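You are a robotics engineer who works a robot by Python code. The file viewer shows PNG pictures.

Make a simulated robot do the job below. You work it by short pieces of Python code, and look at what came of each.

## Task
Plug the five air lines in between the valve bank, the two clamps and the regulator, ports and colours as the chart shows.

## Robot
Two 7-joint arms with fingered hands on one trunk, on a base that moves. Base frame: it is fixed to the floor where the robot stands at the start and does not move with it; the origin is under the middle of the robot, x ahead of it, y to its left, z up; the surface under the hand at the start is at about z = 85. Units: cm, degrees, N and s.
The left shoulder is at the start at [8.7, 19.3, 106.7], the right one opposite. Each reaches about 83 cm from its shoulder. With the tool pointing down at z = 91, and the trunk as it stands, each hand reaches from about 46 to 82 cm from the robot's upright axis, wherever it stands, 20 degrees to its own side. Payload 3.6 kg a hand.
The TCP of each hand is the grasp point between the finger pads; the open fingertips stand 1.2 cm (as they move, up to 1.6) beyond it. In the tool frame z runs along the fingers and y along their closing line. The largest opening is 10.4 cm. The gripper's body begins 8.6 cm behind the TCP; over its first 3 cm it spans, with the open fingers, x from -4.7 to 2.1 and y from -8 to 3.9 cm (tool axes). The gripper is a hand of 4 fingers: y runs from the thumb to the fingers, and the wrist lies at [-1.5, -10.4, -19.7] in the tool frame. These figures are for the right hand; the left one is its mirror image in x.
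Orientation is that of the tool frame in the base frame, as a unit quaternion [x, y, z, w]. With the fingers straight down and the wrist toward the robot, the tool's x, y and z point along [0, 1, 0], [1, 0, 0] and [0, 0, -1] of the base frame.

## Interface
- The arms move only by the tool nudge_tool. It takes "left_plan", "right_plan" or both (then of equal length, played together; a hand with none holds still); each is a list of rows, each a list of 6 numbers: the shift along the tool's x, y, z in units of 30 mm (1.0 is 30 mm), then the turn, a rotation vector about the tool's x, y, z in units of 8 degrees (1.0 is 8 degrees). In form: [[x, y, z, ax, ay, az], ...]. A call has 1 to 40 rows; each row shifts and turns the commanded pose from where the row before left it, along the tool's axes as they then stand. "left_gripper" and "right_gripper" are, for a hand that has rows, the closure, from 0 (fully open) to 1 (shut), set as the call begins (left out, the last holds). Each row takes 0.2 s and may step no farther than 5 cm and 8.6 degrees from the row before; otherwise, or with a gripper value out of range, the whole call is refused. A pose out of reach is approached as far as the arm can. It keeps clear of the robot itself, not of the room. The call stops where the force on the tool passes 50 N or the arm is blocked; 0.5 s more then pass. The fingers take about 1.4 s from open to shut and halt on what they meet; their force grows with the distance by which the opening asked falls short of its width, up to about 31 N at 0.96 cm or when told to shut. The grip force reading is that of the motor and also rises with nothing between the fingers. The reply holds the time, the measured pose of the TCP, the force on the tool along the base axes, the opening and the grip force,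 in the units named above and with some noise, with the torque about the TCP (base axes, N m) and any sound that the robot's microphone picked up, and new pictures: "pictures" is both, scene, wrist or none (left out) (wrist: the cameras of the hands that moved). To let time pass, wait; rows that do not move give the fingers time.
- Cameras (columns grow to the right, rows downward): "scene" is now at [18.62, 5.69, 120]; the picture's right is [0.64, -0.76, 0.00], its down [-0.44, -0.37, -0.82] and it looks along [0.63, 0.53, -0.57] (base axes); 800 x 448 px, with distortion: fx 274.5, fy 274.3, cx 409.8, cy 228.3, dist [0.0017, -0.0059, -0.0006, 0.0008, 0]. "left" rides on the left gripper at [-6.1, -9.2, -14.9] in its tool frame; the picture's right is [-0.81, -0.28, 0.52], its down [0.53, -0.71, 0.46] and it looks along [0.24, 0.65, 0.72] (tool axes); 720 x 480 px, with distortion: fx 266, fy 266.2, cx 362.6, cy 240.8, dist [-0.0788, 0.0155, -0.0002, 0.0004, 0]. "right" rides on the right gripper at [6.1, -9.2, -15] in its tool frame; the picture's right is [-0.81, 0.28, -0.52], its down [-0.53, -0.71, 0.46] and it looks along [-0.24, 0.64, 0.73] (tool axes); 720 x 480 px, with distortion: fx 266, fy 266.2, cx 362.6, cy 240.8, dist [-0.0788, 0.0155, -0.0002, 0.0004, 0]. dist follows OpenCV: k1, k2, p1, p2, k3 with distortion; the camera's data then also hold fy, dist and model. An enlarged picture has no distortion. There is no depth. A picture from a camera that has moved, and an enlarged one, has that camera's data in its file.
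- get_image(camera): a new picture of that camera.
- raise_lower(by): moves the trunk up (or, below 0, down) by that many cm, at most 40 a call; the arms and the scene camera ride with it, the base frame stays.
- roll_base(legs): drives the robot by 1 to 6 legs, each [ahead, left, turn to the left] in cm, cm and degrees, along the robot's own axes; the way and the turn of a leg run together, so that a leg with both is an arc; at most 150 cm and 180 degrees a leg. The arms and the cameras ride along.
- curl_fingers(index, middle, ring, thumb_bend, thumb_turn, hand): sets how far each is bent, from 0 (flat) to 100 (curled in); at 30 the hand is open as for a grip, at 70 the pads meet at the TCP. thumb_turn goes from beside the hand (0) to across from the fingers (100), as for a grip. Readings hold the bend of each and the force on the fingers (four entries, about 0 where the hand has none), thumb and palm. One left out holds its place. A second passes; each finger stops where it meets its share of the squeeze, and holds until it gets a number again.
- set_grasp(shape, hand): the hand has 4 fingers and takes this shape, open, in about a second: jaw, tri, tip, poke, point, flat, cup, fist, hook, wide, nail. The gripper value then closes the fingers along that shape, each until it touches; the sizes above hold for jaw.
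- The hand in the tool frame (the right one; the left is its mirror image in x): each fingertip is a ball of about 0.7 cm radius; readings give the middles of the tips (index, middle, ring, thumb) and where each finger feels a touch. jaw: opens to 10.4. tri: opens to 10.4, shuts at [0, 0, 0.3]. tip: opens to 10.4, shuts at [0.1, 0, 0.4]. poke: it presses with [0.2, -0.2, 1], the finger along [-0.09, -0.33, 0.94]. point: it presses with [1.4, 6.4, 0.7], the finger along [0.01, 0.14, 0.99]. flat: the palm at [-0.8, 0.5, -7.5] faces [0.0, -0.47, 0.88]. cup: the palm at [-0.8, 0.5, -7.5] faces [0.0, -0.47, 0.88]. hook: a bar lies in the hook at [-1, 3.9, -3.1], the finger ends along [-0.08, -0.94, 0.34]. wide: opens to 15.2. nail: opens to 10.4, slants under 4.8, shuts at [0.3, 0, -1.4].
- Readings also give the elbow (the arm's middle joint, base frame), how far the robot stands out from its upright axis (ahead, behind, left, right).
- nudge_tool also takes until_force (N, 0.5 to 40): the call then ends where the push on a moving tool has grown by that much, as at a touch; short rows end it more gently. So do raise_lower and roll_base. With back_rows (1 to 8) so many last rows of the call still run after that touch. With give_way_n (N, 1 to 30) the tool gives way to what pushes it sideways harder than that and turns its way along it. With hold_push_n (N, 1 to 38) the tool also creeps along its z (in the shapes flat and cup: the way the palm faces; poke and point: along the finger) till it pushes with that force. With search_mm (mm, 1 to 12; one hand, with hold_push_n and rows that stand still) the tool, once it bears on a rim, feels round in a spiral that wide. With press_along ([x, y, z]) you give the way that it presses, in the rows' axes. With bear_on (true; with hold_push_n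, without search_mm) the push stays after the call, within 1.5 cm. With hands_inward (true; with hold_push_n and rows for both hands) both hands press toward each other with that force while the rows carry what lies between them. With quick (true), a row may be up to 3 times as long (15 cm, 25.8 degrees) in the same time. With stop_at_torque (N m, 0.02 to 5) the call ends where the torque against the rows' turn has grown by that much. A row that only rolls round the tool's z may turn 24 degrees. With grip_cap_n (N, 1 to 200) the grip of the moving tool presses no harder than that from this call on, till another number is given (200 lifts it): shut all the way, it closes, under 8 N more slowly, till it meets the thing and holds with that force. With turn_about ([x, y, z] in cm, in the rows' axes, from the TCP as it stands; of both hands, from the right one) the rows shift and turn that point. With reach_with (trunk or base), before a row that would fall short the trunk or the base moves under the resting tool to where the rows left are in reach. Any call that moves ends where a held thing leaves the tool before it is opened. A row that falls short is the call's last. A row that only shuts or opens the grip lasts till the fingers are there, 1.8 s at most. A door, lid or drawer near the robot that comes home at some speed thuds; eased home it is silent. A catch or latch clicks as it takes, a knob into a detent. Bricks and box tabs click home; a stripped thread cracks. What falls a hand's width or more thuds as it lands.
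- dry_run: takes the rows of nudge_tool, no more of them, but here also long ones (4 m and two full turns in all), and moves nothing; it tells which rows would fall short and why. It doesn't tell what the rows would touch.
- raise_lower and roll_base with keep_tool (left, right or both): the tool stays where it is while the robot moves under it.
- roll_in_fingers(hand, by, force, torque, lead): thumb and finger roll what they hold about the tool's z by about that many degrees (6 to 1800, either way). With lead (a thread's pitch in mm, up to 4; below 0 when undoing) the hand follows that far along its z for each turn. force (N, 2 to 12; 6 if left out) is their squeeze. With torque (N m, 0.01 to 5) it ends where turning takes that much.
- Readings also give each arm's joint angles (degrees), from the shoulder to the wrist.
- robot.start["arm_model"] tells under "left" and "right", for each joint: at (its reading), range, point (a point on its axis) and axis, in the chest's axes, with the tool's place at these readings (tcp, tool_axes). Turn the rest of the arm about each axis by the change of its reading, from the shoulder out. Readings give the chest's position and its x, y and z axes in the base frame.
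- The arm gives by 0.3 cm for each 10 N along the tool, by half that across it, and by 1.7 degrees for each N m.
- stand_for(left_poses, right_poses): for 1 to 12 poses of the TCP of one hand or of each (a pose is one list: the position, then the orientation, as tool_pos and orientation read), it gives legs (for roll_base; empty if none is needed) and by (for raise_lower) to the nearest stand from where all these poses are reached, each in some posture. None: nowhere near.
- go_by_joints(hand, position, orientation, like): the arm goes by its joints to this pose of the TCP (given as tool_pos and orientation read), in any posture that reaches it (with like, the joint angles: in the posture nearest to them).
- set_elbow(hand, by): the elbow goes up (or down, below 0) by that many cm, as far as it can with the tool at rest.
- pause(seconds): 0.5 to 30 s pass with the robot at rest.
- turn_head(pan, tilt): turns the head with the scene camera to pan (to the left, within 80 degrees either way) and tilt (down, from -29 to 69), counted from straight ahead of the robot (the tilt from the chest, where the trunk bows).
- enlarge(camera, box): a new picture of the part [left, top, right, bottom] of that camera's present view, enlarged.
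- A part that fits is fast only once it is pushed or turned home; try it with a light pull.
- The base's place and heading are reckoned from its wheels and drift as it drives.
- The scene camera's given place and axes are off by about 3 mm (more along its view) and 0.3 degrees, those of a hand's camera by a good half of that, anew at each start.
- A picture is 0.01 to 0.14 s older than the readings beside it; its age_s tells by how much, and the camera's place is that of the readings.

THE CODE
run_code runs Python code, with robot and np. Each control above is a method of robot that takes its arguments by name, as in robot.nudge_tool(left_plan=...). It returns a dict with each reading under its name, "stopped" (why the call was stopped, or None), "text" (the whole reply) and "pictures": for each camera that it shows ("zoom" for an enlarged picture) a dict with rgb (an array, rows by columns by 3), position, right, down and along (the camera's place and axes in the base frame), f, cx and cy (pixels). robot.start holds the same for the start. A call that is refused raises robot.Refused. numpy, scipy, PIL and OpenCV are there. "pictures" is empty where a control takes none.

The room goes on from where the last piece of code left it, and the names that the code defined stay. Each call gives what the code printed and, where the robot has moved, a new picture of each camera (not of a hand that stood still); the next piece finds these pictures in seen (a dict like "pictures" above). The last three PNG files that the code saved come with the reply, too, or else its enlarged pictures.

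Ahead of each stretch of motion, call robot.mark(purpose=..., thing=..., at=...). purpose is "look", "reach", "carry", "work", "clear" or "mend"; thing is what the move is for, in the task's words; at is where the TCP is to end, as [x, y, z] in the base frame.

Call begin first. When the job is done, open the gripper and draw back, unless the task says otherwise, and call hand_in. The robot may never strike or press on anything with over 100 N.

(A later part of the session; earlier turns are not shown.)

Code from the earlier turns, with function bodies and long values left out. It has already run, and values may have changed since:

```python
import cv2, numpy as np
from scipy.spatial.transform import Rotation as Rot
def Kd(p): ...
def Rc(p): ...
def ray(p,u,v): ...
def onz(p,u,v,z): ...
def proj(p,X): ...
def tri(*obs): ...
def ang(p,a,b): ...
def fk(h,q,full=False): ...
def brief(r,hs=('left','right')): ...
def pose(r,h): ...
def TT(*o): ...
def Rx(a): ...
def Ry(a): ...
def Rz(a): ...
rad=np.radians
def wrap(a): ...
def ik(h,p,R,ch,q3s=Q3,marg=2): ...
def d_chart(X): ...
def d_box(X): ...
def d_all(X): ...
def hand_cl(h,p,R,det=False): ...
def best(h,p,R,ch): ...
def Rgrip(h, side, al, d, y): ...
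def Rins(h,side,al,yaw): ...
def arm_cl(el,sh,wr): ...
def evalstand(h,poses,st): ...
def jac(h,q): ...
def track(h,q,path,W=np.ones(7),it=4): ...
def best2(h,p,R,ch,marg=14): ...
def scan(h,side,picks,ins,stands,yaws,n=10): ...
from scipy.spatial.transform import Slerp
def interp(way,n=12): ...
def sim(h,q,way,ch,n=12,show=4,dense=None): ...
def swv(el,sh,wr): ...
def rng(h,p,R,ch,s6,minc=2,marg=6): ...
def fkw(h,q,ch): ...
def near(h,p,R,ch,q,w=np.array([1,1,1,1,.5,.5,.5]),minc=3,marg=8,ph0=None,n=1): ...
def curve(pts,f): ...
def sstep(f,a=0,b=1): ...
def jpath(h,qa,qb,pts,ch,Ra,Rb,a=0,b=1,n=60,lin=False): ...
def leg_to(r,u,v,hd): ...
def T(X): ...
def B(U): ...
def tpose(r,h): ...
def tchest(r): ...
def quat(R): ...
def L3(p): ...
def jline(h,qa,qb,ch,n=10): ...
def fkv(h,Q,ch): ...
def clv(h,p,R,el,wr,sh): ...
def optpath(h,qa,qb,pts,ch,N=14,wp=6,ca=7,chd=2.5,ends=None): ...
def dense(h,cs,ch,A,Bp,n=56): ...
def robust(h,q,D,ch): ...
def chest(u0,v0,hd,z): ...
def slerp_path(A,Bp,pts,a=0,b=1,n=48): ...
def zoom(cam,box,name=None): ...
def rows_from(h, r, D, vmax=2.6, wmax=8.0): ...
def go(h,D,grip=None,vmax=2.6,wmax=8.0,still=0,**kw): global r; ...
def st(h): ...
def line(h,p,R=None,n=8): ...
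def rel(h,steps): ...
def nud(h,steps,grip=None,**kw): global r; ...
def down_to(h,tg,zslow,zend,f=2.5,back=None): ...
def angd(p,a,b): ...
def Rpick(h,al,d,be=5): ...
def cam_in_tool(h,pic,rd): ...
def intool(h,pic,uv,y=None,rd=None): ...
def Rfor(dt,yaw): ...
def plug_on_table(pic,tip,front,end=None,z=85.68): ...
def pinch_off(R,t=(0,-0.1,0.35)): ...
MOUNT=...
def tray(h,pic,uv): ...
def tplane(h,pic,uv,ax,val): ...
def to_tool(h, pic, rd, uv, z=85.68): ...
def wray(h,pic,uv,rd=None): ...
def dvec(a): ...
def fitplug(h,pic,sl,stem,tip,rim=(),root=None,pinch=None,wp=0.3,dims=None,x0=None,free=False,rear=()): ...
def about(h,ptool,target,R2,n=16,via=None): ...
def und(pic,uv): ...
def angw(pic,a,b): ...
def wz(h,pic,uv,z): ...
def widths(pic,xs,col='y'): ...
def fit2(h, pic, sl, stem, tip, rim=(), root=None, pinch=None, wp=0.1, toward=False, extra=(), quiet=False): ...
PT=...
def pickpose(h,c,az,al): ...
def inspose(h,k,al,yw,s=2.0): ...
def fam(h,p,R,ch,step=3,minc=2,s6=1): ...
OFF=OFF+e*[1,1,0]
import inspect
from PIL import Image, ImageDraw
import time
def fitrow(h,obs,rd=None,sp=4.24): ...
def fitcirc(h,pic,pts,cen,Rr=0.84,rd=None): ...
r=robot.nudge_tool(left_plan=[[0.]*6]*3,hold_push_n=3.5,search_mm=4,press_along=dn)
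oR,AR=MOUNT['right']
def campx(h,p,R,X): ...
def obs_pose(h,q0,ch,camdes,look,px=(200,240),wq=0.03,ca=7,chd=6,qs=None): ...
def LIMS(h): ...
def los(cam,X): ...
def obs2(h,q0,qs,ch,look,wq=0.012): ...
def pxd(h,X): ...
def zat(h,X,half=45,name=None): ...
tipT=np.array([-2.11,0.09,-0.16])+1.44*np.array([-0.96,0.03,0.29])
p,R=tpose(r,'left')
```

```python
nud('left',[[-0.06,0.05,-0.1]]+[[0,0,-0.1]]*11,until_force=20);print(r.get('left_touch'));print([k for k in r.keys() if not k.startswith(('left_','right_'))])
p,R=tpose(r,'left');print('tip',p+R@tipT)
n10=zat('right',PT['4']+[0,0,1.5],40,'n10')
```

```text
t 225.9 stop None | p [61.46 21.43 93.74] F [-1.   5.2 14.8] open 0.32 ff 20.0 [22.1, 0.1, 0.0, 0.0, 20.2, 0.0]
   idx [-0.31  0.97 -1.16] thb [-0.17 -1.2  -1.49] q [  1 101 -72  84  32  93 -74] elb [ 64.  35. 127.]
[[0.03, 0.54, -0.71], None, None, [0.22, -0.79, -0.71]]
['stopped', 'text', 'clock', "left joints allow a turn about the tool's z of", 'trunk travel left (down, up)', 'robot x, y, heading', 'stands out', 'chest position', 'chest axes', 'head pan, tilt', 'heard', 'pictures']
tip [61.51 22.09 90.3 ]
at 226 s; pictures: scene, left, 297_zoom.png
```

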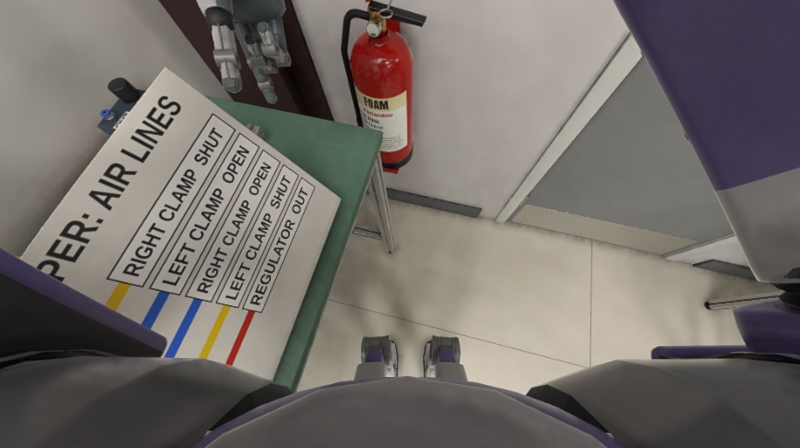

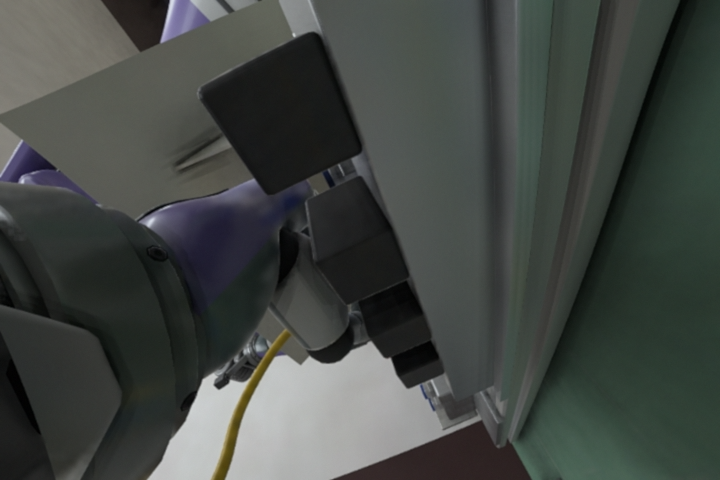

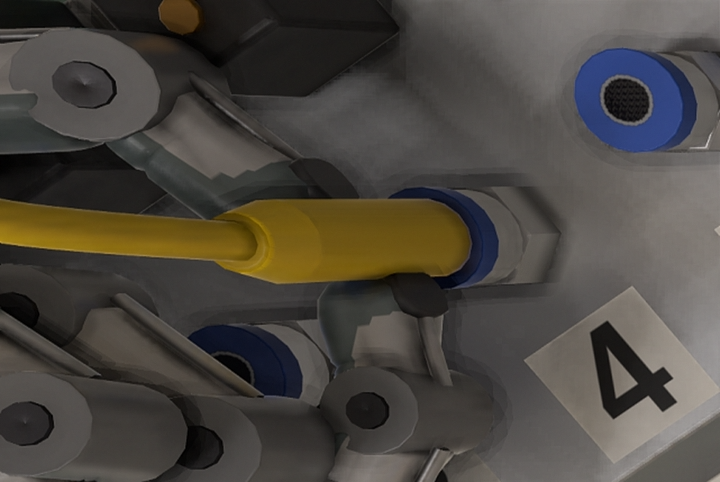

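```python
print(r['heard'])
nud('left',[[0,-0.08,0.2],[0,-0.08,0.2],[0,0,0.15],[0,0,0.15],[0,0,0],[0,0,0]]);print(r.get('left_mean force'))
nud('left',[[0,0,0.08]]*8,until_force=6);print(r.get('left_touch'),r.get('heard'))
n11=zat('right',PT['4']+[0,0,1.5],40,'n11')
```

```text
snap
t 227.2 stop None | p [61.52 21.33 93.87] F [-0.   6.1  0.4] open 0.35 ff 20.3 [21.9, 0.1, 0.1, 0.1, 20.5, 0.1]
   idx [-0.31  0.97 -1.16] thb [-0.26 -1.26 -1.42] q [  1 102 -73  84  32  92 -75] elb [ 64.  35. 128.]
[-0.62, 6.29, 0.75]
t 229.1 stop stopped in row 7 (left hand): the force on the tool changed by as much as was asked; the commanded pose now lies on the row's line, as far along as the tool got | p [61.36 21.21 94.1 ] F [-1.1  3.  -1.5] open 0.35 ff 20.2 [19.8, 0.0, 0.0, 0.0, 17.0, 0.1]
   idx [-0.4   0.85 -1.13] thb [-0.47 -1.27 -1.57] q [  1 102 -73  85  32  93 -75] elb [ 64.  35. 128.]
[[-0.47, 0.54, -0.72], None, None, [-0.21, -0.82, -0.71]] None
at 229 s; pictures: scene, left, 301_zoom.png
```

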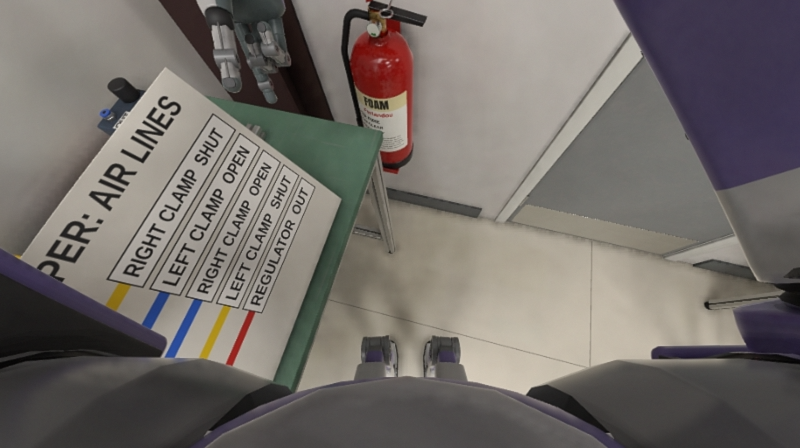

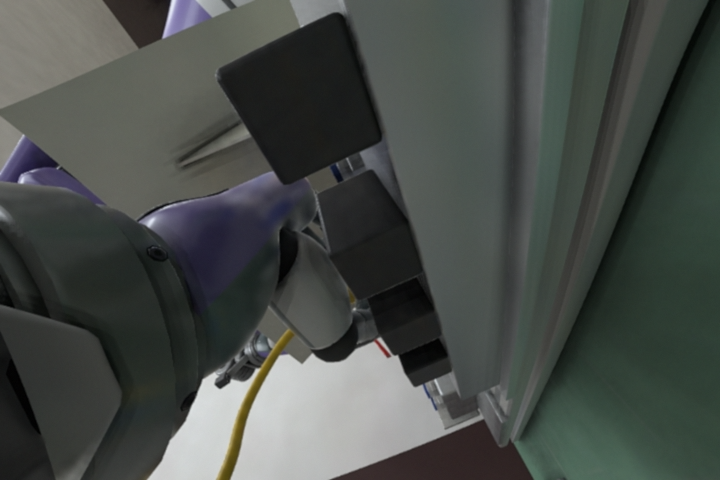

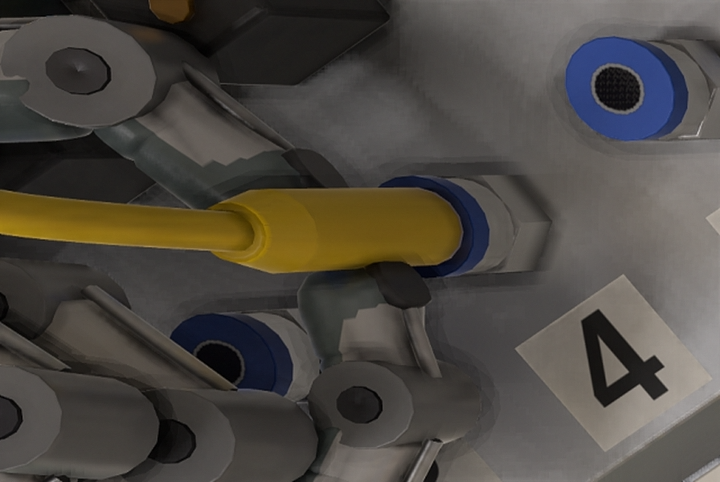

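```python
a_=zoom('right',[0,60,240,260],'o1');b_=robot.get_image(camera='left')['pictures']['left']
Image.fromarray(np.array(a_['rgb'],dtype=np.uint8)).save('a.png');Image.fromarray(np.array(b_['rgb'],dtype=np.uint8)).save('b.png')
```

```text
at 229 s; pictures: a.png, b.png
```

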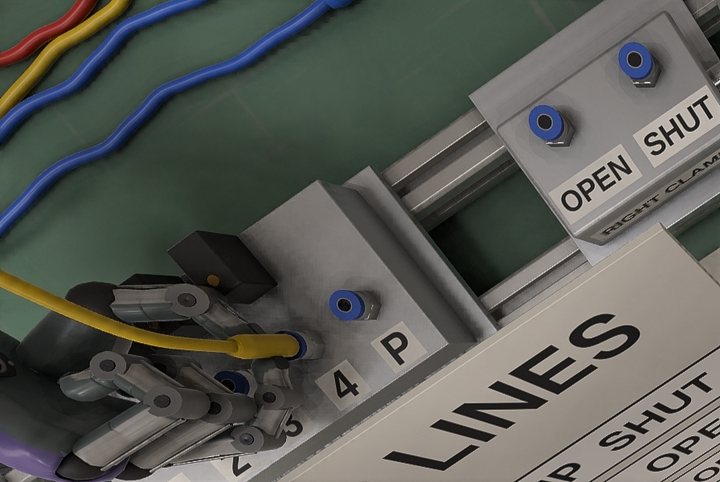

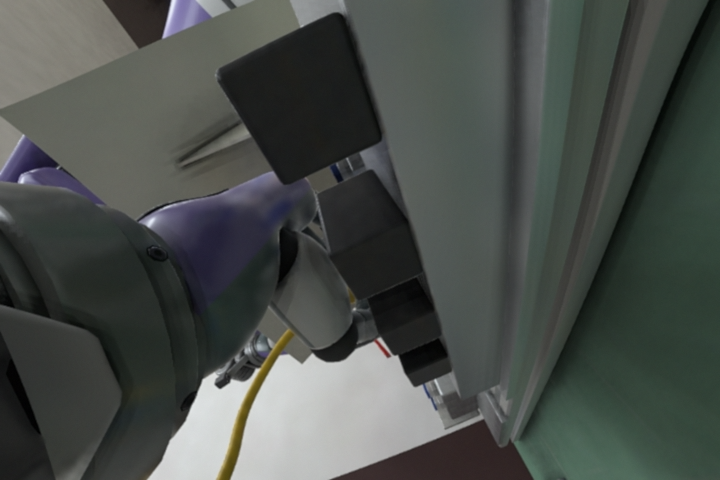

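```python
PINg=np.array([-0.35,-0.1,-1.0])
def ipose(h,k,al,th,s=2.0):
    R=Rins(h,1,al,th+(90 if h=='left' else -90));return PT[k]+[0,0,s]-R@(PINg*[1 if h=='left' else -1,1,1]),R
def best(h,pose_,ch,minc=4):
    return max([rng(h,*pose_,ch,s,minc=minc,marg=8) for s in(1,-1)],key=lambda x:x[0])
t0=time.time()
for k,th in(('RO',0),('RO',20),('RS',20),('RS',40),('3',30),('3',55),('1',30),('1',55)):
    ps=ipose('right',k,20,th);out=[]
    for hd in(0,25,50,77):
        for v in range(-10,90,10):
            for z in(125,131):
                w,q_=best('right',ps,chest(14 if hd>40 else 18,v,hd,z))
                if w>5: out.append((w,hd,v,z,q_))
    out.sort(key=lambda x:-x[0]);print(k,th,'hand cl %.1f'%hand_cl('right',*ps),len(out))
    for o in out[:4]: print('    %.0f'%o[0],o[1:4],np.round(o[4]).astype(int))
print(time.time()-t0)
```

```text
RO 0 hand cl 1.5 13
    92 (77, 20, 131) [153  90 138  64 -54 101 -91  64  10 128]
    82 (77, 40, 131) [ -30   76  -69   34  -44   91 -122   60   24  122]
    67 (77, 20, 125) [ 14 103 -81  76 -48  94 -96  64  14 129]
    57 (77, 10, 125) [  3 103 -54  78 -48 103 -83  65   6 128]
RO 20 hand cl 1.7 25
    93 (77, 40, 125) [  -1   98  -99   74  -50   59 -116   64   33  126]
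    92 (77, 20, 131) [  79   37  135   79   15   67 -136   58   33  121]
    79 (77, 30, 125) [  12  106  -90   86  -64   74 -100   64   24  130]
    75 (50, 50, 125) [  43   97  -87   65 -102   94 -112   56   21  125]
RS 20 hand cl 1.6 24
    79 (77, 20, 131) [149  83 132  79 -64  84 -92  64  12 131]
    77 (77, 30, 125) [   6  102  -96   80  -58   64 -108   64   24  128]
    71 (50, 40, 125) [  39   97  -78   73 -102  100 -107   56   11  126]
    69 (77, 20, 125) [ 19 107 -87  89 -67  82 -94  64  13 131]
RS 40 hand cl 1.6 28
    123 (50, 40, 131) [  81   30  132   80  -13   35 -129   58   36  121]
    90 (50, 50, 131) [ 155   89  138   67 -114   77 -107   54   19  128]
    89 (77, 40, 125) [ -8  98 -99  86 -78  37 -96  64  33 126]
    81 (50, 40, 125) [  34  104  -78   93 -116   92  -99   55   11  129]
3 30 hand cl 0.8 33
    356 (25, 80, 131) [  43   17   66   55 -100  -73   12   48   60  108]
    356 (77, 80, 131) [-32  29  90  44 -34 -84  24  47  56 111]
    355 (50, 80, 131) [ 24  33  90  54 -90 -72  10  48  61 107]
    312 (50, 70, 131) [  51   21  105   70 -124  -60   14   52   64  109]
3 55 hand cl 0.6 32
    356 (0, 80, 131) [  49   -9   57   62 -112  -45    6   40   63  108]
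    356 (25, 80, 131) [ 43   0  81  83 -97 -36 -10  45  68 105]
    355 (77, 60, 131) [  7   0  96 102 -68 -72  -6  36  55 100]
    355 (50, 70, 131) [ 35   4  93  93 -89 -45 -12  42  65 103]
1 30 hand cl 0.8 32
    357 (0, 80, 131) [  67    0   69   19   45   86 -145   46   58  115]
    167 (77, 80, 125) [128  89 120  73 128 -40  65  64  72 122]
    134 (0, 70, 131) [  62  -13   57   30   55   92 -147   45   55  114]
    122 (77, 60, 131) [  50   21  120   87 -123  -64   14   50   71  109]
1 55 hand cl -1.6 30
    356 (0, 60, 131) [ 35 -11  -9  64 -80 -99  13  35  47 105]
    356 (0, 80, 131) [ 33   3   9  69 -74 -79   5  34  59 104]
    356 (0, 70, 131) [ 33   3 -12  70 -66 -97  10  34  49 104]
    356 (25, 70, 131) [ 16   2  24  93 -75 -90   1  34  54 100]
2.30334210395813
at 229 s; pictures: none, as the robot has not moved
```

```python
jobs=[('RO',10),('RO',25),('RS',15),('RS',35),('P',-15),('P',-30),('P',-50),('1',15),('1',35),('LS',-70),('LS',-40),('LO',-70),('LO',-40),('LO',-20)]
for v in(22,30,38,46):
  for hd in(65,77):
    ch_=chest(13.5,v,hd,125);s=''
    for k,th in jobs:
        w,q_=rng('right',*ipose('right',k,20,th),ch_,1,minc=4,marg=6);s+='%s%+d:%3.0f  '%(k,th,w)
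    for c_,az in(((80,65,86),90),((84,55,86),90),((85,45,86),90)):
        w,q_=best('right',pickpose('right',c_,az,20),ch_);s+='p%d:%3.0f  '%(c_[1],w)
    print(v,hd,s)
```

```text
22 65 RO+10: 69  RO+25: 66  RS+15: 75  RS+35: 82  P-15: 46  P-30: 50  P-50: 67  1+15:  0  1+35:  0  LS-70: 33  LS-40:  0  LO-70:  9  LO-40:  0  LO-20:  0  p65:  0  p55:  2  p45: 27  
22 77 RO+10: 63  RO+25: 63  RS+15: 77  RS+35: 80  P-15: 64  P-30: 49  P-50: 57  1+15: 11  1+35: 57  LS-70: 78  LS-40:  0  LO-70: 62  LO-40:  0  LO-20:  0  p65: 39  p55: 32  p45: 73  
30 65 RO+10: 73  RO+25: 71  RS+15: 69  RS+35: 72  P-15: 45  P-30: 34  P-50: 21  1+15: 24  1+35: 73  LS-70: 62  LS-40:  0  LO-70: 46  LO-40:  0  LO-20:  0  p65: 70  p55: 35  p45: 58  
30 77 RO+10: 71  RO+25: 86  RS+15: 89  RS+35: 65  P-15: 51  P-30: 44  P-50:  0  1+15: 65  1+35: 72  LS-70: 92  LS-40:  0  LO-70: 78  LO-40:  0  LO-20:  0  p65: 66  p55: 68  p45:132  
38 65 RO+10: 69  RO+25: 77  RS+15: 66  RS+35: 86  P-15: 61  P-30: 14  P-50:  0  1+15: 76  1+35: 70  LS-70: 85  LS-40:  6  LO-70: 74  LO-40:  0  LO-20:  0  p65: 58  p55: 65  p45:160  
38 77 RO+10: 88  RO+25: 99  RS+15:  2  RS+35: 86  P-15: 51  P-30:  4  P-50:  0  1+15: 79  1+35: 67  LS-70: 73  LS-40: 42  LO-70: 87  LO-40: 22  LO-20:  0  p65: 59  p55:170  p45:110  
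46 65 RO+10: 30  RO+25: 70  RS+15:  4  RS+35: 54  P-15: 32  P-30:  0  P-50:  0  1+15: 75  1+35: 61  LS-70: 84  LS-40: 32  LO-70: 84  LO-40: 23  LO-20:  0  p65: 50  p55:173  p45: 86  
46 77 RO+10:  0  RO+25: 92  RS+15:  0  RS+35:  7  P-15: 10  P-30:  0  P-50:  0  1+15:116  1+35:110  LS-70: 70  LS-40: 47  LO-70: 71  LO-40: 47  LO-20:  0  p65:160  p55:109  p45: 97
at 229 s; pictures: none, as the robot has not moved
```

```python
import cv2
def mask(pic,col):
    im=np.array(pic['rgb'],dtype=np.uint8);hsv=cv2.cvtColor(im,cv2.COLOR_RGB2HSV).astype(int);H_,S_,V_=hsv[...,0],hsv[...,1],hsv[...,2]
    if col=='y': return (H_>=19)&(H_<=32)&(S_>140)&(V_>40)
    if col=='b': return (H_>=104)&(H_<=118)&(S_>140)&(V_>40)
    if col=='r': return ((H_<=6)|(H_>=172))&(S_>150)&(V_>40)
rp=robot.get_image(camera='right')['pictures']['right'];Image.fromarray(np.array(rp['rgb'],dtype=np.uint8)).save('a.png')
def undpx(uv):
    K=np.array([[266,0,362.6],[0,266.2,240.8],[0,0,1]]);return cv2.undistortPointsIter(np.array(uv,float).reshape(-1,1,2),K,np.array([-0.0788,0.0155,-0.0002,0.0004,0]),None,None,(3,50,1e-9)).reshape(-1,2)
def rays(h,uvs,rd=None):
    p,R=tpose(rd or r,h);o,A=MOUNT[h];U,S_,Vt=np.linalg.svd(A);A=U@Vt
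    x=undpx(uvs);w=np.c_[x,np.ones(len(x))]@A@R.T;return p+R@o,w/np.linalg.norm(w,axis=1)[:,None]
ml=np.argwhere(mask(b_,'y'))[:,::-1];mr=np.argwhere(mask(rp,'y'))[:,::-1];mr=mr[(mr[:,0]<110)&(mr[:,1]>150)]
oR_,wR_=rays('right',mr)
for y in(340,370,400,430,460,478):
    x=ml[(ml[:,1]==y)&(ml[:,0]<320),0].mean();o,w=rays('left',[(x,y)]);w=w[0]
    t=np.linspace(5,25,200);X=o+t[:,None]*w;E=X-oR_;E/=np.linalg.norm(E,axis=1)[:,None];c=(E@wR_.T).max(1);g=c>np.cos(rad(0.15))
    print(y,X[g].mean(0) if g.any() else None)
```

```text
340 [ 62.01  20.85 100.64]
370 [ 64.12  21.56 101.65]
400 None
430 None
460 None
478 None
at 229 s; pictures: a.png
```

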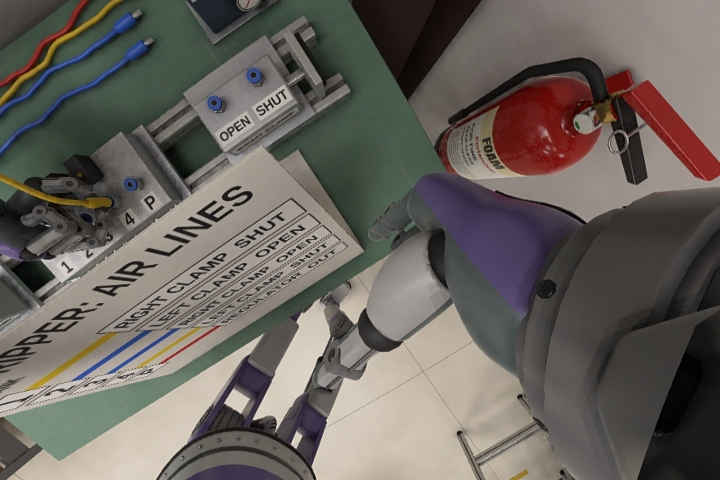

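```python
ch=tchest(r);p,R=tpose(r,'left');q=np.array(r['left_joint angles'])
for al in(10,20,30):
  for az in(-90,-105):
    pg,Rg=pickpose('left',(85.0,-2.2,85.9),az,al);c=hand_cl('left',pg,Rg,True);w,q_=best('left',(pg,Rg),ch)
    print(al,az,'cl',np.round(c,1),'w %.0f'%w,None if q_ is None else np.round(q_).astype(int))
pg,Rg=pickpose('left',(85.0,-2.2,85.9),-95,20)
for s6 in(1,-1): fam('left',pg,Rg,ch,step=4,s6=s6)
for th in(60,75,85):
    ps=ipose('left','RS',20,th);w,q_=rng('left',*ps,ch,1,minc=4);print(th,np.round(hand_cl('left',*ps,True),1),w,np.round(q_))
```

```text
10 -90 cl [2.  4.8 2.6 5.1 1.5 0.3 2.4 2.6 0.4 0.1 0.1 1.7 0.7 2.2 2.4 1.8 2. ] w 24 [ -57  130    3   66 -110   20  -49   61   15  126]
10 -105 cl [3.7 7.  3.6 6.7 2.8 1.4 3.  2.2 1.  0.9 0.9 1.8 0.7 2.  2.4 1.8 2. ] w 9 [ -57  121   12   66 -121   15  -62   63   19  125]
20 -90 cl [3.8 7.  3.8 6.3 2.9 1.8 3.2 2.6 1.  0.5 0.2 1.7 0.7 1.6 1.8 1.5 1.7] w 36 [-56 124   6  70  38 -18 161  63  18 126]
20 -105 cl [4.7 7.9 5.4 8.2 4.3 3.  3.7 1.9 1.9 1.5 0.9 1.7 0.7 1.6 1.8 1.5 1.7] w 8 [ 103   74 -129   67 -130   17  -72   64   26  121]
30 -90 cl [4.7 7.9 5.3 7.7 4.5 3.3 4.  2.6 1.7 0.9 0.3 1.7 0.7 0.9 1.2 1.2 1.4] w 19 [ -57  125    0   72   -3  -20 -149   63   18  125]
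30 -105 cl [6.2 9.4 6.8 9.5 5.9 4.5 3.4 1.7 2.7 2.  0.8 1.6 0.7 0.9 1.2 1.2 1.4] w 0 None
sh [ 33.4   29.69 124.25] wr [ 75.37   6.56 102.46] hand 0.4
   -53 [108  22 134  70 136  29 122] [ 53.   5. 121.] 2.1
   -11 [-59 139 -18  70 157  14  63] [ 59.  12. 126.] 7.2
    27 [ -57  118   14   70 -143   18  -30] [ 63.  21. 125.] 6.5
    39 [ -64  112   30   70 -138   22  -46] [ 64.  23. 123.] 5.6
    50 [ 105   73 -130   70 -136   27  -58] [ 64.  26. 121.] 4.5
    57 [  94   75 -114   70 -136   29  -64] [ 64.  27. 120.] 3.8
    62 [  82   76  -98   70 -137   32  -68] [ 64.  28. 119.] 3.2
    68 [  70   76  -82   70 -137   34  -73] [ 64.  28. 118.] 2.5
sh [ 33.4   29.69 124.25] wr [ 75.37   6.56 102.46] hand 0.4
   -53 [108  22 134  70 -44 -29 -58] [ 53.   5. 121.] 2.1
   -11 [ -59  139  -18   70  -23  -14 -117] [ 59.  12. 126.] 7.2
    19 [-56 122   6  70  30 -15 164] [ 63.  19. 125.] 6.9
    33 [-60 115  22  70  40 -20 141] [ 64.  22. 124.] 6.0
    46 [ 110   71 -138   70   44  -25  126] [ 64.  25. 122.] 4.9
    53 [ 100   74 -122   70   44  -28  119] [ 64.  26. 121.] 4.2
    59 [  88   75 -106   70   44  -31  114] [ 64.  27. 119.] 3.5
    65 [ 76  76 -90  70  43 -33 109] [ 64.  28. 118.] 2.8
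    70 [ 65  75 -74  70  42 -35 105] [ 64.  29. 117.] 2.1
60 [5.7 7.8 6.6 7.2 5.5 5.5 3.9 3.  4.2 4.1 3.  2.3 1.7 4.9 5.  3.2 3.1] 7.481863762006462 [ 106.   67. -135.   53.   11.   93.  -29.   64.   22.  121.]
75 [ 9.  10.4  9.9 10.2  7.7  5.5  3.3  3.   3.3  3.7  3.1  2.9  1.9  5.1  5.   3.5  3.1] 66.43089747881255 [-48. 116.   3.  72.  37.  79. -42.  64.  23. 127.]
85 [ 6.6  8.4  8.5 10.   7.7  5.   3.1  3.1  2.8  3.3  3.   3.3  2.1  5.3  5.   3.7  3.1] 75.50768025136162 [-38. 104.   6.  82.  29.  63. -37.  65.  29. 126.]
at 229 s; pictures: none, as the robot has not moved
```

```python
J=[('pY',pickpose('left',(85.0,-2.2,85.9),-100,20)),('RS75',ipose('left','RS',20,75)),('pB',pickpose('left',(79.2,8.8,85.9),-88,20)),('RO60',ipose('left','RO',20,60)),('RO75',ipose('left','RO',20,75))]
for u in(13.4,16):
 for v in(12,17,22):
  for hd in(-70,-77,-85):
    ch_=chest(u,v,hd,125);s=''
    for nm,ps in J:
        w,q_=rng('left',*ps,ch_,1,minc=4,marg=6);w2,q2=rng('left',*ps,ch_,-1,minc=4,marg=6);s+='%s:%3.0f/%3.0f %s '%(nm,w,w2,np.round(q_[[0,1,4,5]]).astype(int) if (q_ is not None and nm[0]=='p') else '')
    print(u,v,hd,s)
```

```text
13.4 12 -70 pY:110/110 [ -53   88 -148   18] RS75: 95/ 54  pB: 53/ 96 [114  36 150  60] RO60: 75/ 17  RO75: 91/ 43  
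13.4 12 -77 pY: 90/ 90 [  8 100 157  15] RS75: 82/ 42  pB: 48/ 79 [  8 108 149  37] RO60: 57/  0  RO75: 82/ 38  
13.4 12 -85 pY: 80/ 80 [ 22 103 133  21] RS75: 84/ 48  pB: 71/ 59 [ 10 107 140  43] RO60: 77/ 21  RO75: 66/ 38  
13.4 17 -70 pY: 67/ 67 [-46 120 156  17] RS75: 80/ 53  pB: 18/ 85 [117  32 153  53] RO60: 71/ 29  RO75: 93/ 30  
13.4 17 -77 pY:111/111 [ -58   84 -147   20] RS75: 90/ 53  pB: 49/ 65 [150  62 154  41] RO60: 81/ 10  RO75: 62/ 21  
13.4 17 -85 pY: 81/ 81 [ 11 101 151  17] RS75: 75/ 36  pB: 52/ 85 [  1 109 150  40] RO60: 73/ 23  RO75: 77/ 40  
13.4 22 -70 pY: 55/ 55 [-53 130 154  16] RS75: 69/ 52  pB:  7/111 [120  27 157  46] RO60: 64/ 36  RO75: 86/ 56  
13.4 22 -77 pY: 78/ 78 [ -45   99 -154   17] RS75: 85/ 48  pB: 21/ 93 [119  35 155  50] RO60: 69/ 27  RO75: 89/ 51  
13.4 22 -85 pY:110/110 [114  44 139  41] RS75: 93/ 61  pB: 42/ 81 [147  62 155  43] RO60: 55/  6  RO75: 72/ 39  
16 12 -70 pY:122/122 [ -57   85 -154   23] RS75: 96/ 52  pB: 59/103 [148  60 152  46] RO60: 95/ 95  RO75: 89/ 38  
16 12 -77 pY: 91/ 91 [  1 104 156  21] RS75:100/ 55  pB: 61/ 91 [  7 109 151  42] RO60: 65/  0  RO75: 81/ 33  
16 12 -85 pY: 68/ 92 [ 17 105 140  26] RS75: 98/ 55  pB: 68/ 96 [ 10 107 143  47] RO60: 85/ 30  RO75:100/ 43  
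16 17 -70 pY: 70/ 70 [ -48   97 -157   23] RS75:101/ 52  pB: 18/ 90 [116  28 156  58] RO60: 85/ 35  RO75:102/ 53  
16 17 -77 pY:113/113 [112  32 144  50] RS75:102/ 62  pB: 53/100 [138  55 155  50] RO60: 88/ 14  RO75: 98/ 51  
16 17 -85 pY: 94/ 94 [  0 105 152  23] RS75: 79/ 43  pB: 47/ 80 [  1 109 153  45] RO60: 85/ 23  RO75: 88/ 44  
16 22 -70 pY: 53/ 53 [ -56  108 -155   23] RS75: 65/ 45  pB:  0/121  RO60: 74/ 41  RO75:102/ 46  
16 22 -77 pY: 75/ 75 [ -41   93 -154   25] RS75:101/ 60  pB:  0/ 83  RO60: 84/ 34  RO75: 98/ 61  
16 22 -85 pY:111/111 [117  41 143  43] RS75: 92/ 56  pB: 31/ 85 [112  39 157  60] RO60: 89/ 36  RO75: 86/ 50
at 229 s; pictures: none, as the robot has not moved
```

```python
ch=tchest(r);p,R=tpose(r,'left');q=np.array(r['left_joint angles'])
pg,Rg=pickpose('left',(85.0,-2.2,85.9),-100,20)
Rmid=Slerp([0,1],Rot.from_matrix([R,Rg]))(0.45).as_matrix()
pa=p-R[:,2]*2.2+[0,0,1.0];pb=np.array([68,27.5,109.5])
D1=slerp_path(R,Rmid,[p,p-R[:,2]*0.6+[0,0,0.7],pa+[0,0,0.5],np.array([63.5,27,102.]),pb],0.2,1.0)
robust('left',q,D1,ch)
o=track('left',q,[(a,b,ch) for a,b in D1[1:]]);q1=o[-1,:7]
ch2=chest(14.5,13,-83,125.1);p2,R2,el,wr,sh=fkv('left',q1[None],ch2);print(p2,clv('left',p2,R2,el,wr,sh))
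hov=pg+[-1.5,3.0,7]
D2=slerp_path(R2[0],Rg,[p2[0],np.array([77,6,105.]),hov],0,0.85);robust('left',q1,D2+interp([D2[-1],(pg,Rg)],6),ch2)
p3,R3,el,wr,sh=fkv('right',np.array(r['right_joint angles'])[None],ch2);print(p3,clv('right',p3,R3,el,wr,sh),[campx('right',p3[0],R3[0],PT[k]) for k in('RS','RO')],p3[0]+R3[0]@oR)
print(leg_to(r,14.5,13,-83))
```

```text
end [   8  142  -80   94    8   75 -123] [ 56.  29. 146.] min arm 8.2 hand 0.3 maxerr [0. 0.]
  end [   5  142  -80   94   11   76 -126] [ 56.  28. 146.] min arm 8.2 hand 0.3 maxerr [0. 0.]
  end [  15  141  -78   94    1   75 -117] [ 55.  32. 146.] min arm 8.2 hand 0.3 maxerr [0. 0.]
[[ 68.33   4.93 109.7 ]] (array([11.62]), array([7.04]))
  end [  47  102  -94   87  -25  -17 -172] [ 65.  16. 128.] min arm 8.0 hand 0.7 maxerr [0. 0.]
  end [  47  102  -93   87  -25  -17 -171] [ 65.  16. 128.] min arm 8.0 hand 0.7 maxerr [0. 0.]
  end [  42  102  -90   87  -27  -17 -168] [ 65.  16. 128.] min arm 8.0 hand 0.7 maxerr [0. 0.]
[[ 36.37 -21.51 111.02]] (array([32.7]), array([21.24])) [(array([ 91.67, 171.1 ]), np.float64(45.29224687220483)), (array([ 57.48, 201.8 ]), np.float64(48.344971820302106))] [ 42.28 -25.19 128.3 ]
[16.851592444380362, -1.9525774244847274, -6.600000000000023]
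at 229 s; pictures: none, as the robot has not moved
```

```python
for fm in(0.0,0.15,0.25):
  for vz in(0,1):
    Rmid=Slerp([0,1],Rot.from_matrix([R,Rg]))(fm).as_matrix()
    pb=np.array([66,27.5,111-6*fm])
    D1=slerp_path(R,Rmid,[p,p-R[:,2]*0.6+[0,0,0.7],pa+[0,0,0.5],np.array([63,27,102.]),pb],0.2,1.0)
    o=track('left',q,[(a,b,ch) for a,b in D1[1:]]);q1=o[-1,:7]
    p2,R2,el,wr,sh=fkv('left',q1[None],ch2);print(fm,vz,np.round(q1),p2,'cam',p2[0]+R2[0]@MOUNT['left'][0],'wr',wr)
    D2=slerp_path(R2[0],Rg,[p2[0],np.array([[75,4,103.],[77,3,100.]][vz]),hov],[0.1,0.25][vz],1.0);robust('left',q1,D2+interp([D2[-1],(pg,Rg)],6),ch2)
```

```text
0.0 0 [ 19. 122. -96.  84.  29. 115. -69.] [[ 66.36   5.16 111.17]] cam [ 79.66  17.94 109.26] wr [[ 81.45  20.24 117.86]]
  end [   0  104  -60   87  -40  -23 -143] [ 65.  11. 129.] min arm 1.5 hand -3.1 maxerr [0. 0.]
  end [   6  104  -64   87  -39  -22 -146] [ 65.  12. 129.] min arm 1.5 hand -3.1 maxerr [0. 0.]
  end [  -3  105  -58   87  -41  -24 -141] [ 65.  11. 129.] min arm 1.5 hand -3.1 maxerr [0. 0.]
0.0 1 [ 19. 122. -96.  84.  29. 115. -69.] [[ 66.36   5.16 111.17]] cam [ 79.66  17.94 109.26] wr [[ 81.45  20.24 117.86]]
  end [ 108  110 -133   87 -155   17  -62] [ 63.  23. 123.] min arm 0.2 hand -4.4 maxerr [0.5 0.2]
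  end [ 101  108 -130   87 -164   15  -50] [ 63.  22. 124.] min arm 0.2 hand -4.4 maxerr [0.1 0. ]
  end [ -40  116  -42   87  -46  -37 -115] [ 64.   3. 128.] min arm 0.2 hand -4.4 maxerr [0.3 0.1]
0.15 0 [  2. 126. -87.  83.  24. 108. -95.] [[ 66.36   5.16 110.28]] cam [ 82.96  13.12 112.46] wr [[ 82.66  16.   121.07]]
  end [  42  102  -90   87  -27  -17 -168] [ 65.  16. 128.] min arm 2.9 hand -1.8 maxerr [0. 0.]
  end [  42  102  -90   87  -27  -17 -168] [ 65.  16. 128.] min arm 2.9 hand -1.8 maxerr [0. 0.]
  end [  43  102  -91   87  -26  -17 -169] [ 65.  16. 128.] min arm 2.9 hand -1.8 maxerr [0. 0.]
0.15 1 [  2. 126. -87.  83.  24. 108. -95.] [[ 66.36   5.16 110.28]] cam [ 82.96  13.12 112.46] wr [[ 82.66  16.   121.07]]
  end [  38  102  -87   87  -28  -17 -166] [ 65.  16. 128.] min arm 1.3 hand -3.3 maxerr [0. 0.]
  end [  41  102  -89   87  -27  -17 -167] [ 65.  16. 128.] min arm 1.3 hand -3.3 maxerr [0. 0.]
  end [  46  102  -93   87  -25  -17 -171] [ 65.  16. 128.] min arm 1.3 hand -3.3 maxerr [0. 0.]
0.25 0 [   3.  131.  -84.   86.   18.   98. -105.] [[ 66.36   5.15 109.69]] cam [ 83.43   9.77 115.25] wr [[ 81.93  13.38 123.45]]
  end [  43  102  -91   87  -26  -17 -169] [ 65.  16. 128.] min arm 4.4 hand -0.4 maxerr [0. 0.]
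  end [  42  102  -90   87  -27  -17 -168] [ 65.  16. 128.] min arm 4.4 hand -0.4 maxerr [0. 0.]
  end [  41  102  -89   87  -27  -17 -167] [ 65.  16. 128.] min arm 4.4 hand -0.4 maxerr [0. 0.]
0.25 1 [   3.  131.  -84.   86.   18.   98. -105.] [[ 66.36   5.15 109.69]] cam [ 83.43   9.77 115.25] wr [[ 81.93  13.38 123.45]]
  end [  41  102  -89   87  -27  -17 -168] [ 65.  16. 128.] min arm 2.7 hand -2.1 maxerr [0. 0.]
  end [  41  102  -89   87  -27  -17 -168] [ 65.  16. 128.] min arm 2.7 hand -2.1 maxerr [0. 0.]
  end [  42  102  -90   87  -27  -17 -169] [ 65.  16. 128.] min arm 2.7 hand -2.1 maxerr [0. 0.]
at 229 s; pictures: none, as the robot has not moved
```

```python
def planq(h,qa,qb,pts,ch,n=48,**kw):
    cs=optpath(h,np.array(qa,float),np.array(qb,float),pts,ch,**kw);Q=cs(np.linspace(0,1,n+1));p_,R_,el,wr,sh=fkv(h,Q,ch)
    return [(a,b) for a,b in zip(p_,R_)],Q
def anchor(D,A,Bp=None):
    # blend away the small model error at both ends of a planned path
    n=len(D)-1;out=[];e0=A[0]-D[0][0];r0=Rot.from_matrix(A[1]@D[0][1].T).as_rotvec()
    e1=np.zeros(3) if Bp is None else Bp[0]-D[-1][0];r1=np.zeros(3) if Bp is None else Rot.from_matrix(Bp[1]@D[-1][1].T).as_rotvec()
    for i,(a,b) in enumerate(D):
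        f=i/n;out.append((a+e0*(1-f)+e1*f,Rot.from_rotvec(r0*(1-f)+r1*f).as_matrix()@b))
    return out
pg,Rg=pickpose('left',(85.0,-2.2,85.9),-100,15)
fam('left',pg,Rg,ch2,step=3)
Rmid=Rins('left',1,35,-190)
pb=np.array([64,26.5,109.]);D1=slerp_path(R,Rmid,[p,p-R[:,2]*0.6+[0,0,0.7],pa+[0,0,0.5],np.array([62.5,26.5,102.]),pb],0.2,1.0);robust('left',q,D1,ch)
o=track('left',q,[(a,b,ch) for a,b in D1[1:]]);q1=o[-1,:7];p2,R2,el,wr,sh=fkv('left',q1[None],ch2);print(np.round(q1),p2,'cam',p2[0]+R2[0]@MOUNT['left'][0],'wr',wr)
hov=pg+[-1.0,2.0,6]
qh=near('left',hov,Rg,ch2,np.array([15,105,-70,88,140,25,20.]));print(qh)
D2,Q=planq('left',q1,qh,[p2[0],np.array([74,4,105.]),np.array([81.5,1.5,97.]),hov],ch2,wp=2,chd=4)
print(np.round(Q[::6]));print(np.array([d_[0] for d_ in D2[::6]]))
robust('left',q1,D2+interp([D2[-1],(pg,Rg)],6),ch2)
```

```text
sh [ 34.16  10.91 124.4 ] wr [ 75.91   5.92 103.08] hand 0.6
   -63 [105  39 130  88 143  54  97] [ 58.  -9. 120.] 3.3
   -26 [-49 124 -42  88 138  37  69] [ 63.  -1. 128.] 8.4
    -1 [157  69 134  88 144  25  42] [ 65.   7. 130.] 9.0
     4 [-14 108 -50  88 148  23  33] [ 65.   9. 130.] 8.9
    14 [  7 104 -62  88 158  19  14] [ 65.  12. 129.] 8.7
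    44 [  91  105 -122   88 -157   19  -55] [ 64.  21. 125.] 6.7
    58 [ 114  111 -134   88 -145   24  -78] [ 63.  24. 122.] 4.8
  end [ -5 132 -88  95  34 105 -69] [ 60.  27. 141.] min arm 8.2 hand 0.3 maxerr [0. 0.]
  end [  0 132 -88  95  32 103 -66] [ 59.  29. 142.] min arm 8.2 hand 0.3 maxerr [0. 0.]
  end [ -5 132 -88  95  34 105 -69] [ 60.  27. 141.] min arm 8.2 hand 0.3 maxerr [0. 0.]
[ -5. 132. -88.  95.  34. 105. -69.] [[ 64.27   4.38 109.18]] cam [ 77.49  16.89 112.71] wr [[ 78.55  16.17 121.7 ]]
[ 13.05 115.95 -72.    98.48 148.57  19.96  26.23]
[[ -5. 132. -88.  95.  34. 105. -69.]
 [ -4. 135. -91.  99.  46.  97. -57.]
 [ -2. 136. -93. 103.  58.  88. -44.]
 [  1. 135. -92. 107.  70.  78. -32.]
 [  3. 133. -90. 109.  84.  67. -20.]
 [  6. 130. -85. 110.  99.  56.  -8.]
 [  9. 127. -81. 108. 115.  45.   4.]
 [ 11. 121. -76. 105. 132.  32.  15.]
 [ 13. 116. -72.  98. 149.  20.  26.]]
[[ 64.27   4.38 109.18]
 [ 67.85   3.97 107.66]
 [ 71.41   3.85 106.19]
 [ 74.62   3.62 104.38]
 [ 77.49   3.11 102.15]
 [ 79.99   2.33  99.58]
 [ 82.08   1.5   96.84]
 [ 83.1    0.81  93.4 ]
 [ 84.04  -0.34  90.43]]
  end [-13 108 -50  88 148  23  32] [ 65.   9. 130.] min arm 8.9 hand 0.6 maxerr [0. 0.]
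  end [ -9 107 -52  88 150  22  28] [ 65.  10. 130.] min arm 8.9 hand 0.6 maxerr [0. 0.]
  end [-22 111 -47  88 144  25  40] [ 65.   7. 130.] min arm 9.0 hand 0.6 maxerr [0. 0.]
at 229 s; pictures: none, as the robot has not moved
```

```python
robot.mark(purpose='clear',thing='yellow air line at valve bank port 4',at=L3(pb))
rows=[[0.]*6]*2+rows_from('left',r,D1,2.2,7)
r=robot.nudge_tool(left_plan=rows,left_gripper=0.81);st('left')
o2=zoom('right',[0,60,240,260],'o2')
```

```text
t 232.7 stop None | p [ 64.15  26.3  109.04] F [ 0.4  0.1 -0.3] open 2.03 ff 0.2 [0.1, 0.1, 0.0, 0.0, 0.0, 0.0]
   idx [-0.24  1.79 -1.36] thb [-0.27 -1.77 -1.53] q [ -3 132 -87  95  33 104 -67] elb [ 60.  28. 142.]
at 233 s; pictures: scene, left, 307_zoom.png
```

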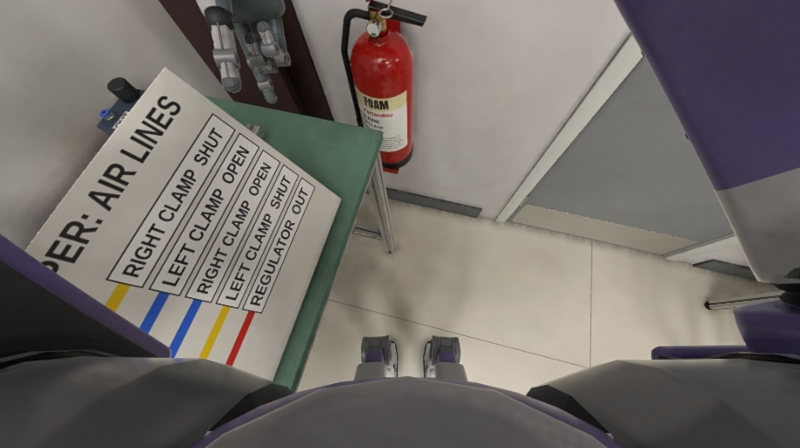

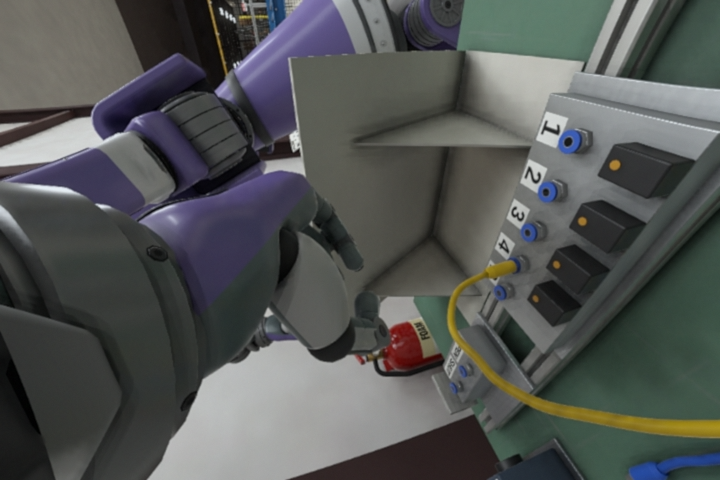

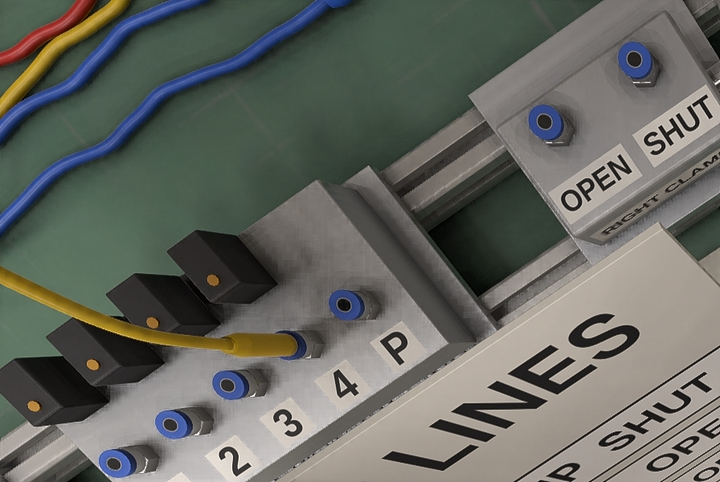

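```python
print('obs RO',wz('right',o2,(545,121),94.1),'RS',wz('right',o2,(635,59),94.1),'3',wz('right',o2,(228,385),92.63))
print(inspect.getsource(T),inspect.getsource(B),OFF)
robot.mark(purpose='reach',thing='second yellow air line, right plug',at=L3(p2[0]))
r=robot.roll_base(legs=[leg_to(r,14.5,13,-83)]);st('left');st('right');print(r['robot x, y, heading'],tchest(r))
o3=zat('right',(PT['RO']+PT['RS'])/2,45,'o3')
o4=zat('left',(PT['RO']+PT['RS'])/2,80,'o4')
```

```text
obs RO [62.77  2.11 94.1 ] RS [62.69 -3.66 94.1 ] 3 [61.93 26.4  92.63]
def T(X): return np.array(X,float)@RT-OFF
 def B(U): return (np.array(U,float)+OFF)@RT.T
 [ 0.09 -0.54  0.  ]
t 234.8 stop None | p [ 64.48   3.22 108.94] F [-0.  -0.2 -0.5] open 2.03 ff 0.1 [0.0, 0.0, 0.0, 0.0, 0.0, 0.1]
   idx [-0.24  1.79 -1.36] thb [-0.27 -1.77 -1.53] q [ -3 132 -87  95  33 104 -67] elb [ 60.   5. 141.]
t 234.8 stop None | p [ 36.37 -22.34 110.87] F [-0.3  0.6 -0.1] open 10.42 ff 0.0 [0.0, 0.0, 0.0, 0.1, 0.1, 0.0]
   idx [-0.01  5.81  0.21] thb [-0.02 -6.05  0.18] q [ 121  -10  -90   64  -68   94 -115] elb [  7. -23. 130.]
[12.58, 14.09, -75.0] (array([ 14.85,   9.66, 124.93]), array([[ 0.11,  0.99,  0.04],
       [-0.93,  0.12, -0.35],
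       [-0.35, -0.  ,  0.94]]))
at 235 s; pictures: scene, right, left, 310_zoom.png, 311_zoom.png
```

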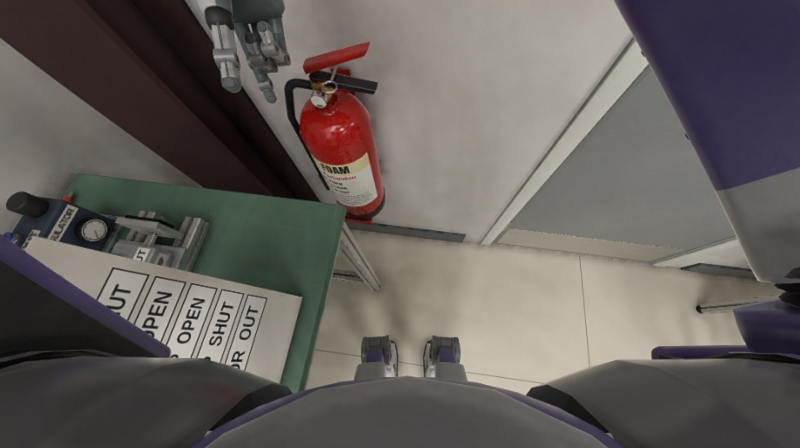

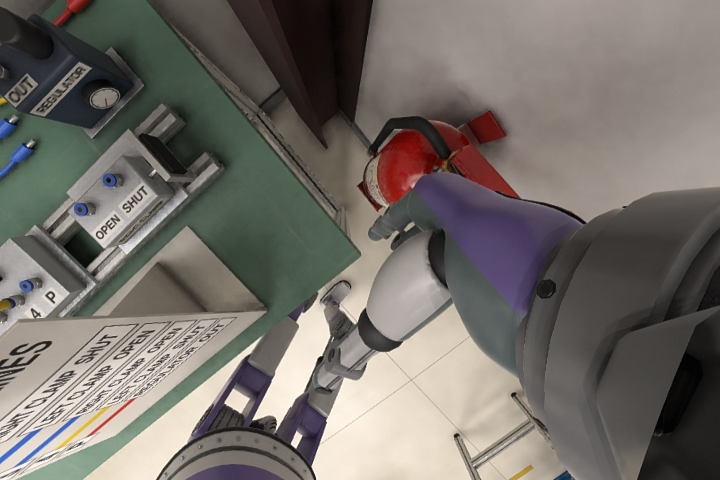

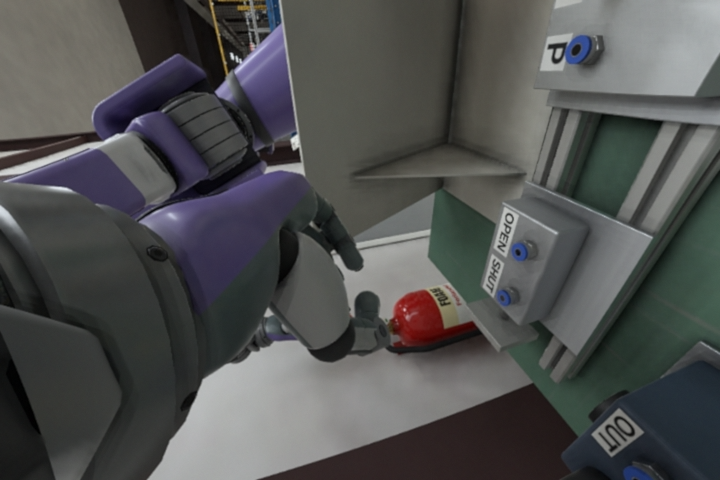

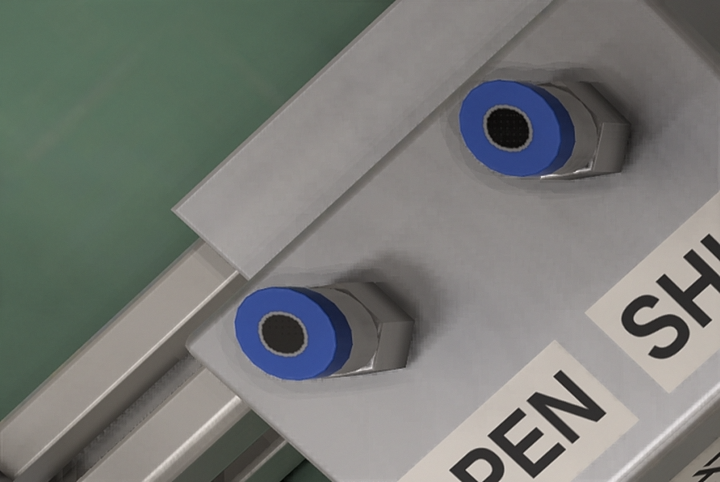

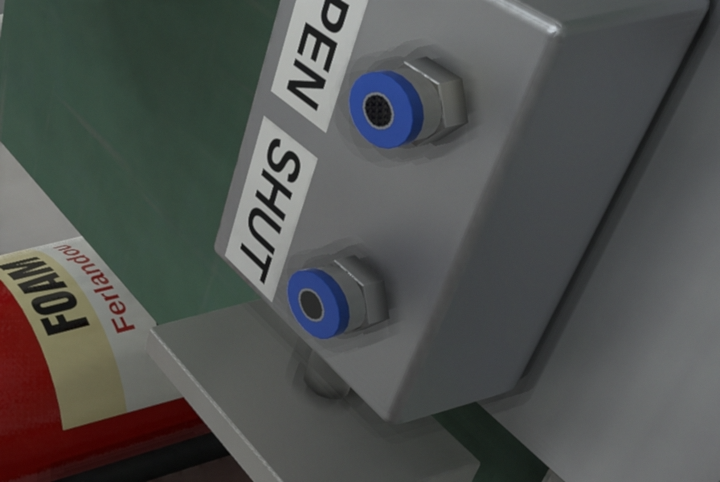

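```python
def tri2(a,b):
    A_=np.zeros((3,3));b_=np.zeros(3)
    for o,w in(a,b): M=np.eye(3)-np.outer(w,w);A_+=M;b_+=M@o
    X=np.linalg.solve(A_,b_);return X,np.linalg.norm(np.cross(X-a[0],a[1]))*2
for k,ul,ur in(('RO',(378,110),(283,334)),('RS',(311,303),(508,128))):
    print(k,'L',wz('left',o4,ul,94.1),'R',wz('right',o3,ur,94.1),'tri',tri2(wray('left',o4,ul),wray('right',o3,ur)),PT[k])
```

```text
RO L [62.73  2.17 94.1 ] R [62.61  1.63 94.1 ] tri (array([62.65,  1.92, 93.87]), np.float64(0.26833802391916395)) [62.93  1.77 94.1 ]
RS L [62.62 -3.48 94.1 ] R [62.55 -4.12 94.1 ] tri (array([62.55, -3.85, 93.86]), np.float64(0.3597883725787105)) [62.83 -3.93 94.1 ]
at 235 s; pictures: none, as the robot has not moved
```

```python
OFF=OFF+np.array([-0.2,0.4,0])
ch=tchest(r);p,R=tpose(r,'left');q=np.array(r['left_joint angles'])
hov=pg+[-1.0,2.5,5]
qh=near('left',hov,Rg,ch,np.array([5,112,-68,95,140,25,26.]));print(qh)
D2,Q=planq('left',q,qh,[p,np.array([74,4,105.]),np.array([81.5,2,97.]),hov],ch,wp=2,chd=4);D2=anchor(D2,(p,R),(hov,Rg))
robust('left',q,D2+interp([D2[-1],(pg,Rg)],6),ch)
robot.mark(purpose='reach',thing='second yellow air line, right plug',at=L3(pg))
go('left',D2,grip=0.8,vmax=2.8,wmax=8)
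p1=zat('left',[85,-3.5,85.7],60,'p1')
```

```text
[  6.39 115.96 -72.    98.49 139.3   24.51  38.47]
  end [-13 109 -53  90 144  25  37] [ 65.   7. 130.] min arm 8.9 hand 0.6 maxerr [0. 0.]
  end [ -6 108 -57  90 147  23  31] [ 65.   9. 130.] min arm 8.8 hand 0.6 maxerr [0. 0.]
  end [-26 113 -48  90 140  29  48] [ 65.   5. 130.] min arm 8.8 hand 0.6 maxerr [0. 0.]
t 240.6 stop None | p [83.84  0.05 89.42] F [0.5 0.  0. ] open 2.02 ff 0.1 [0.0, 0.1, 0.1, 0.0, 0.0, 0.0]
   idx [-0.24  1.79 -1.36] thb [-0.33 -1.89 -1.51] q [ -4 118 -68  99 136  28  47] elb [ 64.   7. 135.]
at 241 s; pictures: scene, left, 314_zoom.png
```

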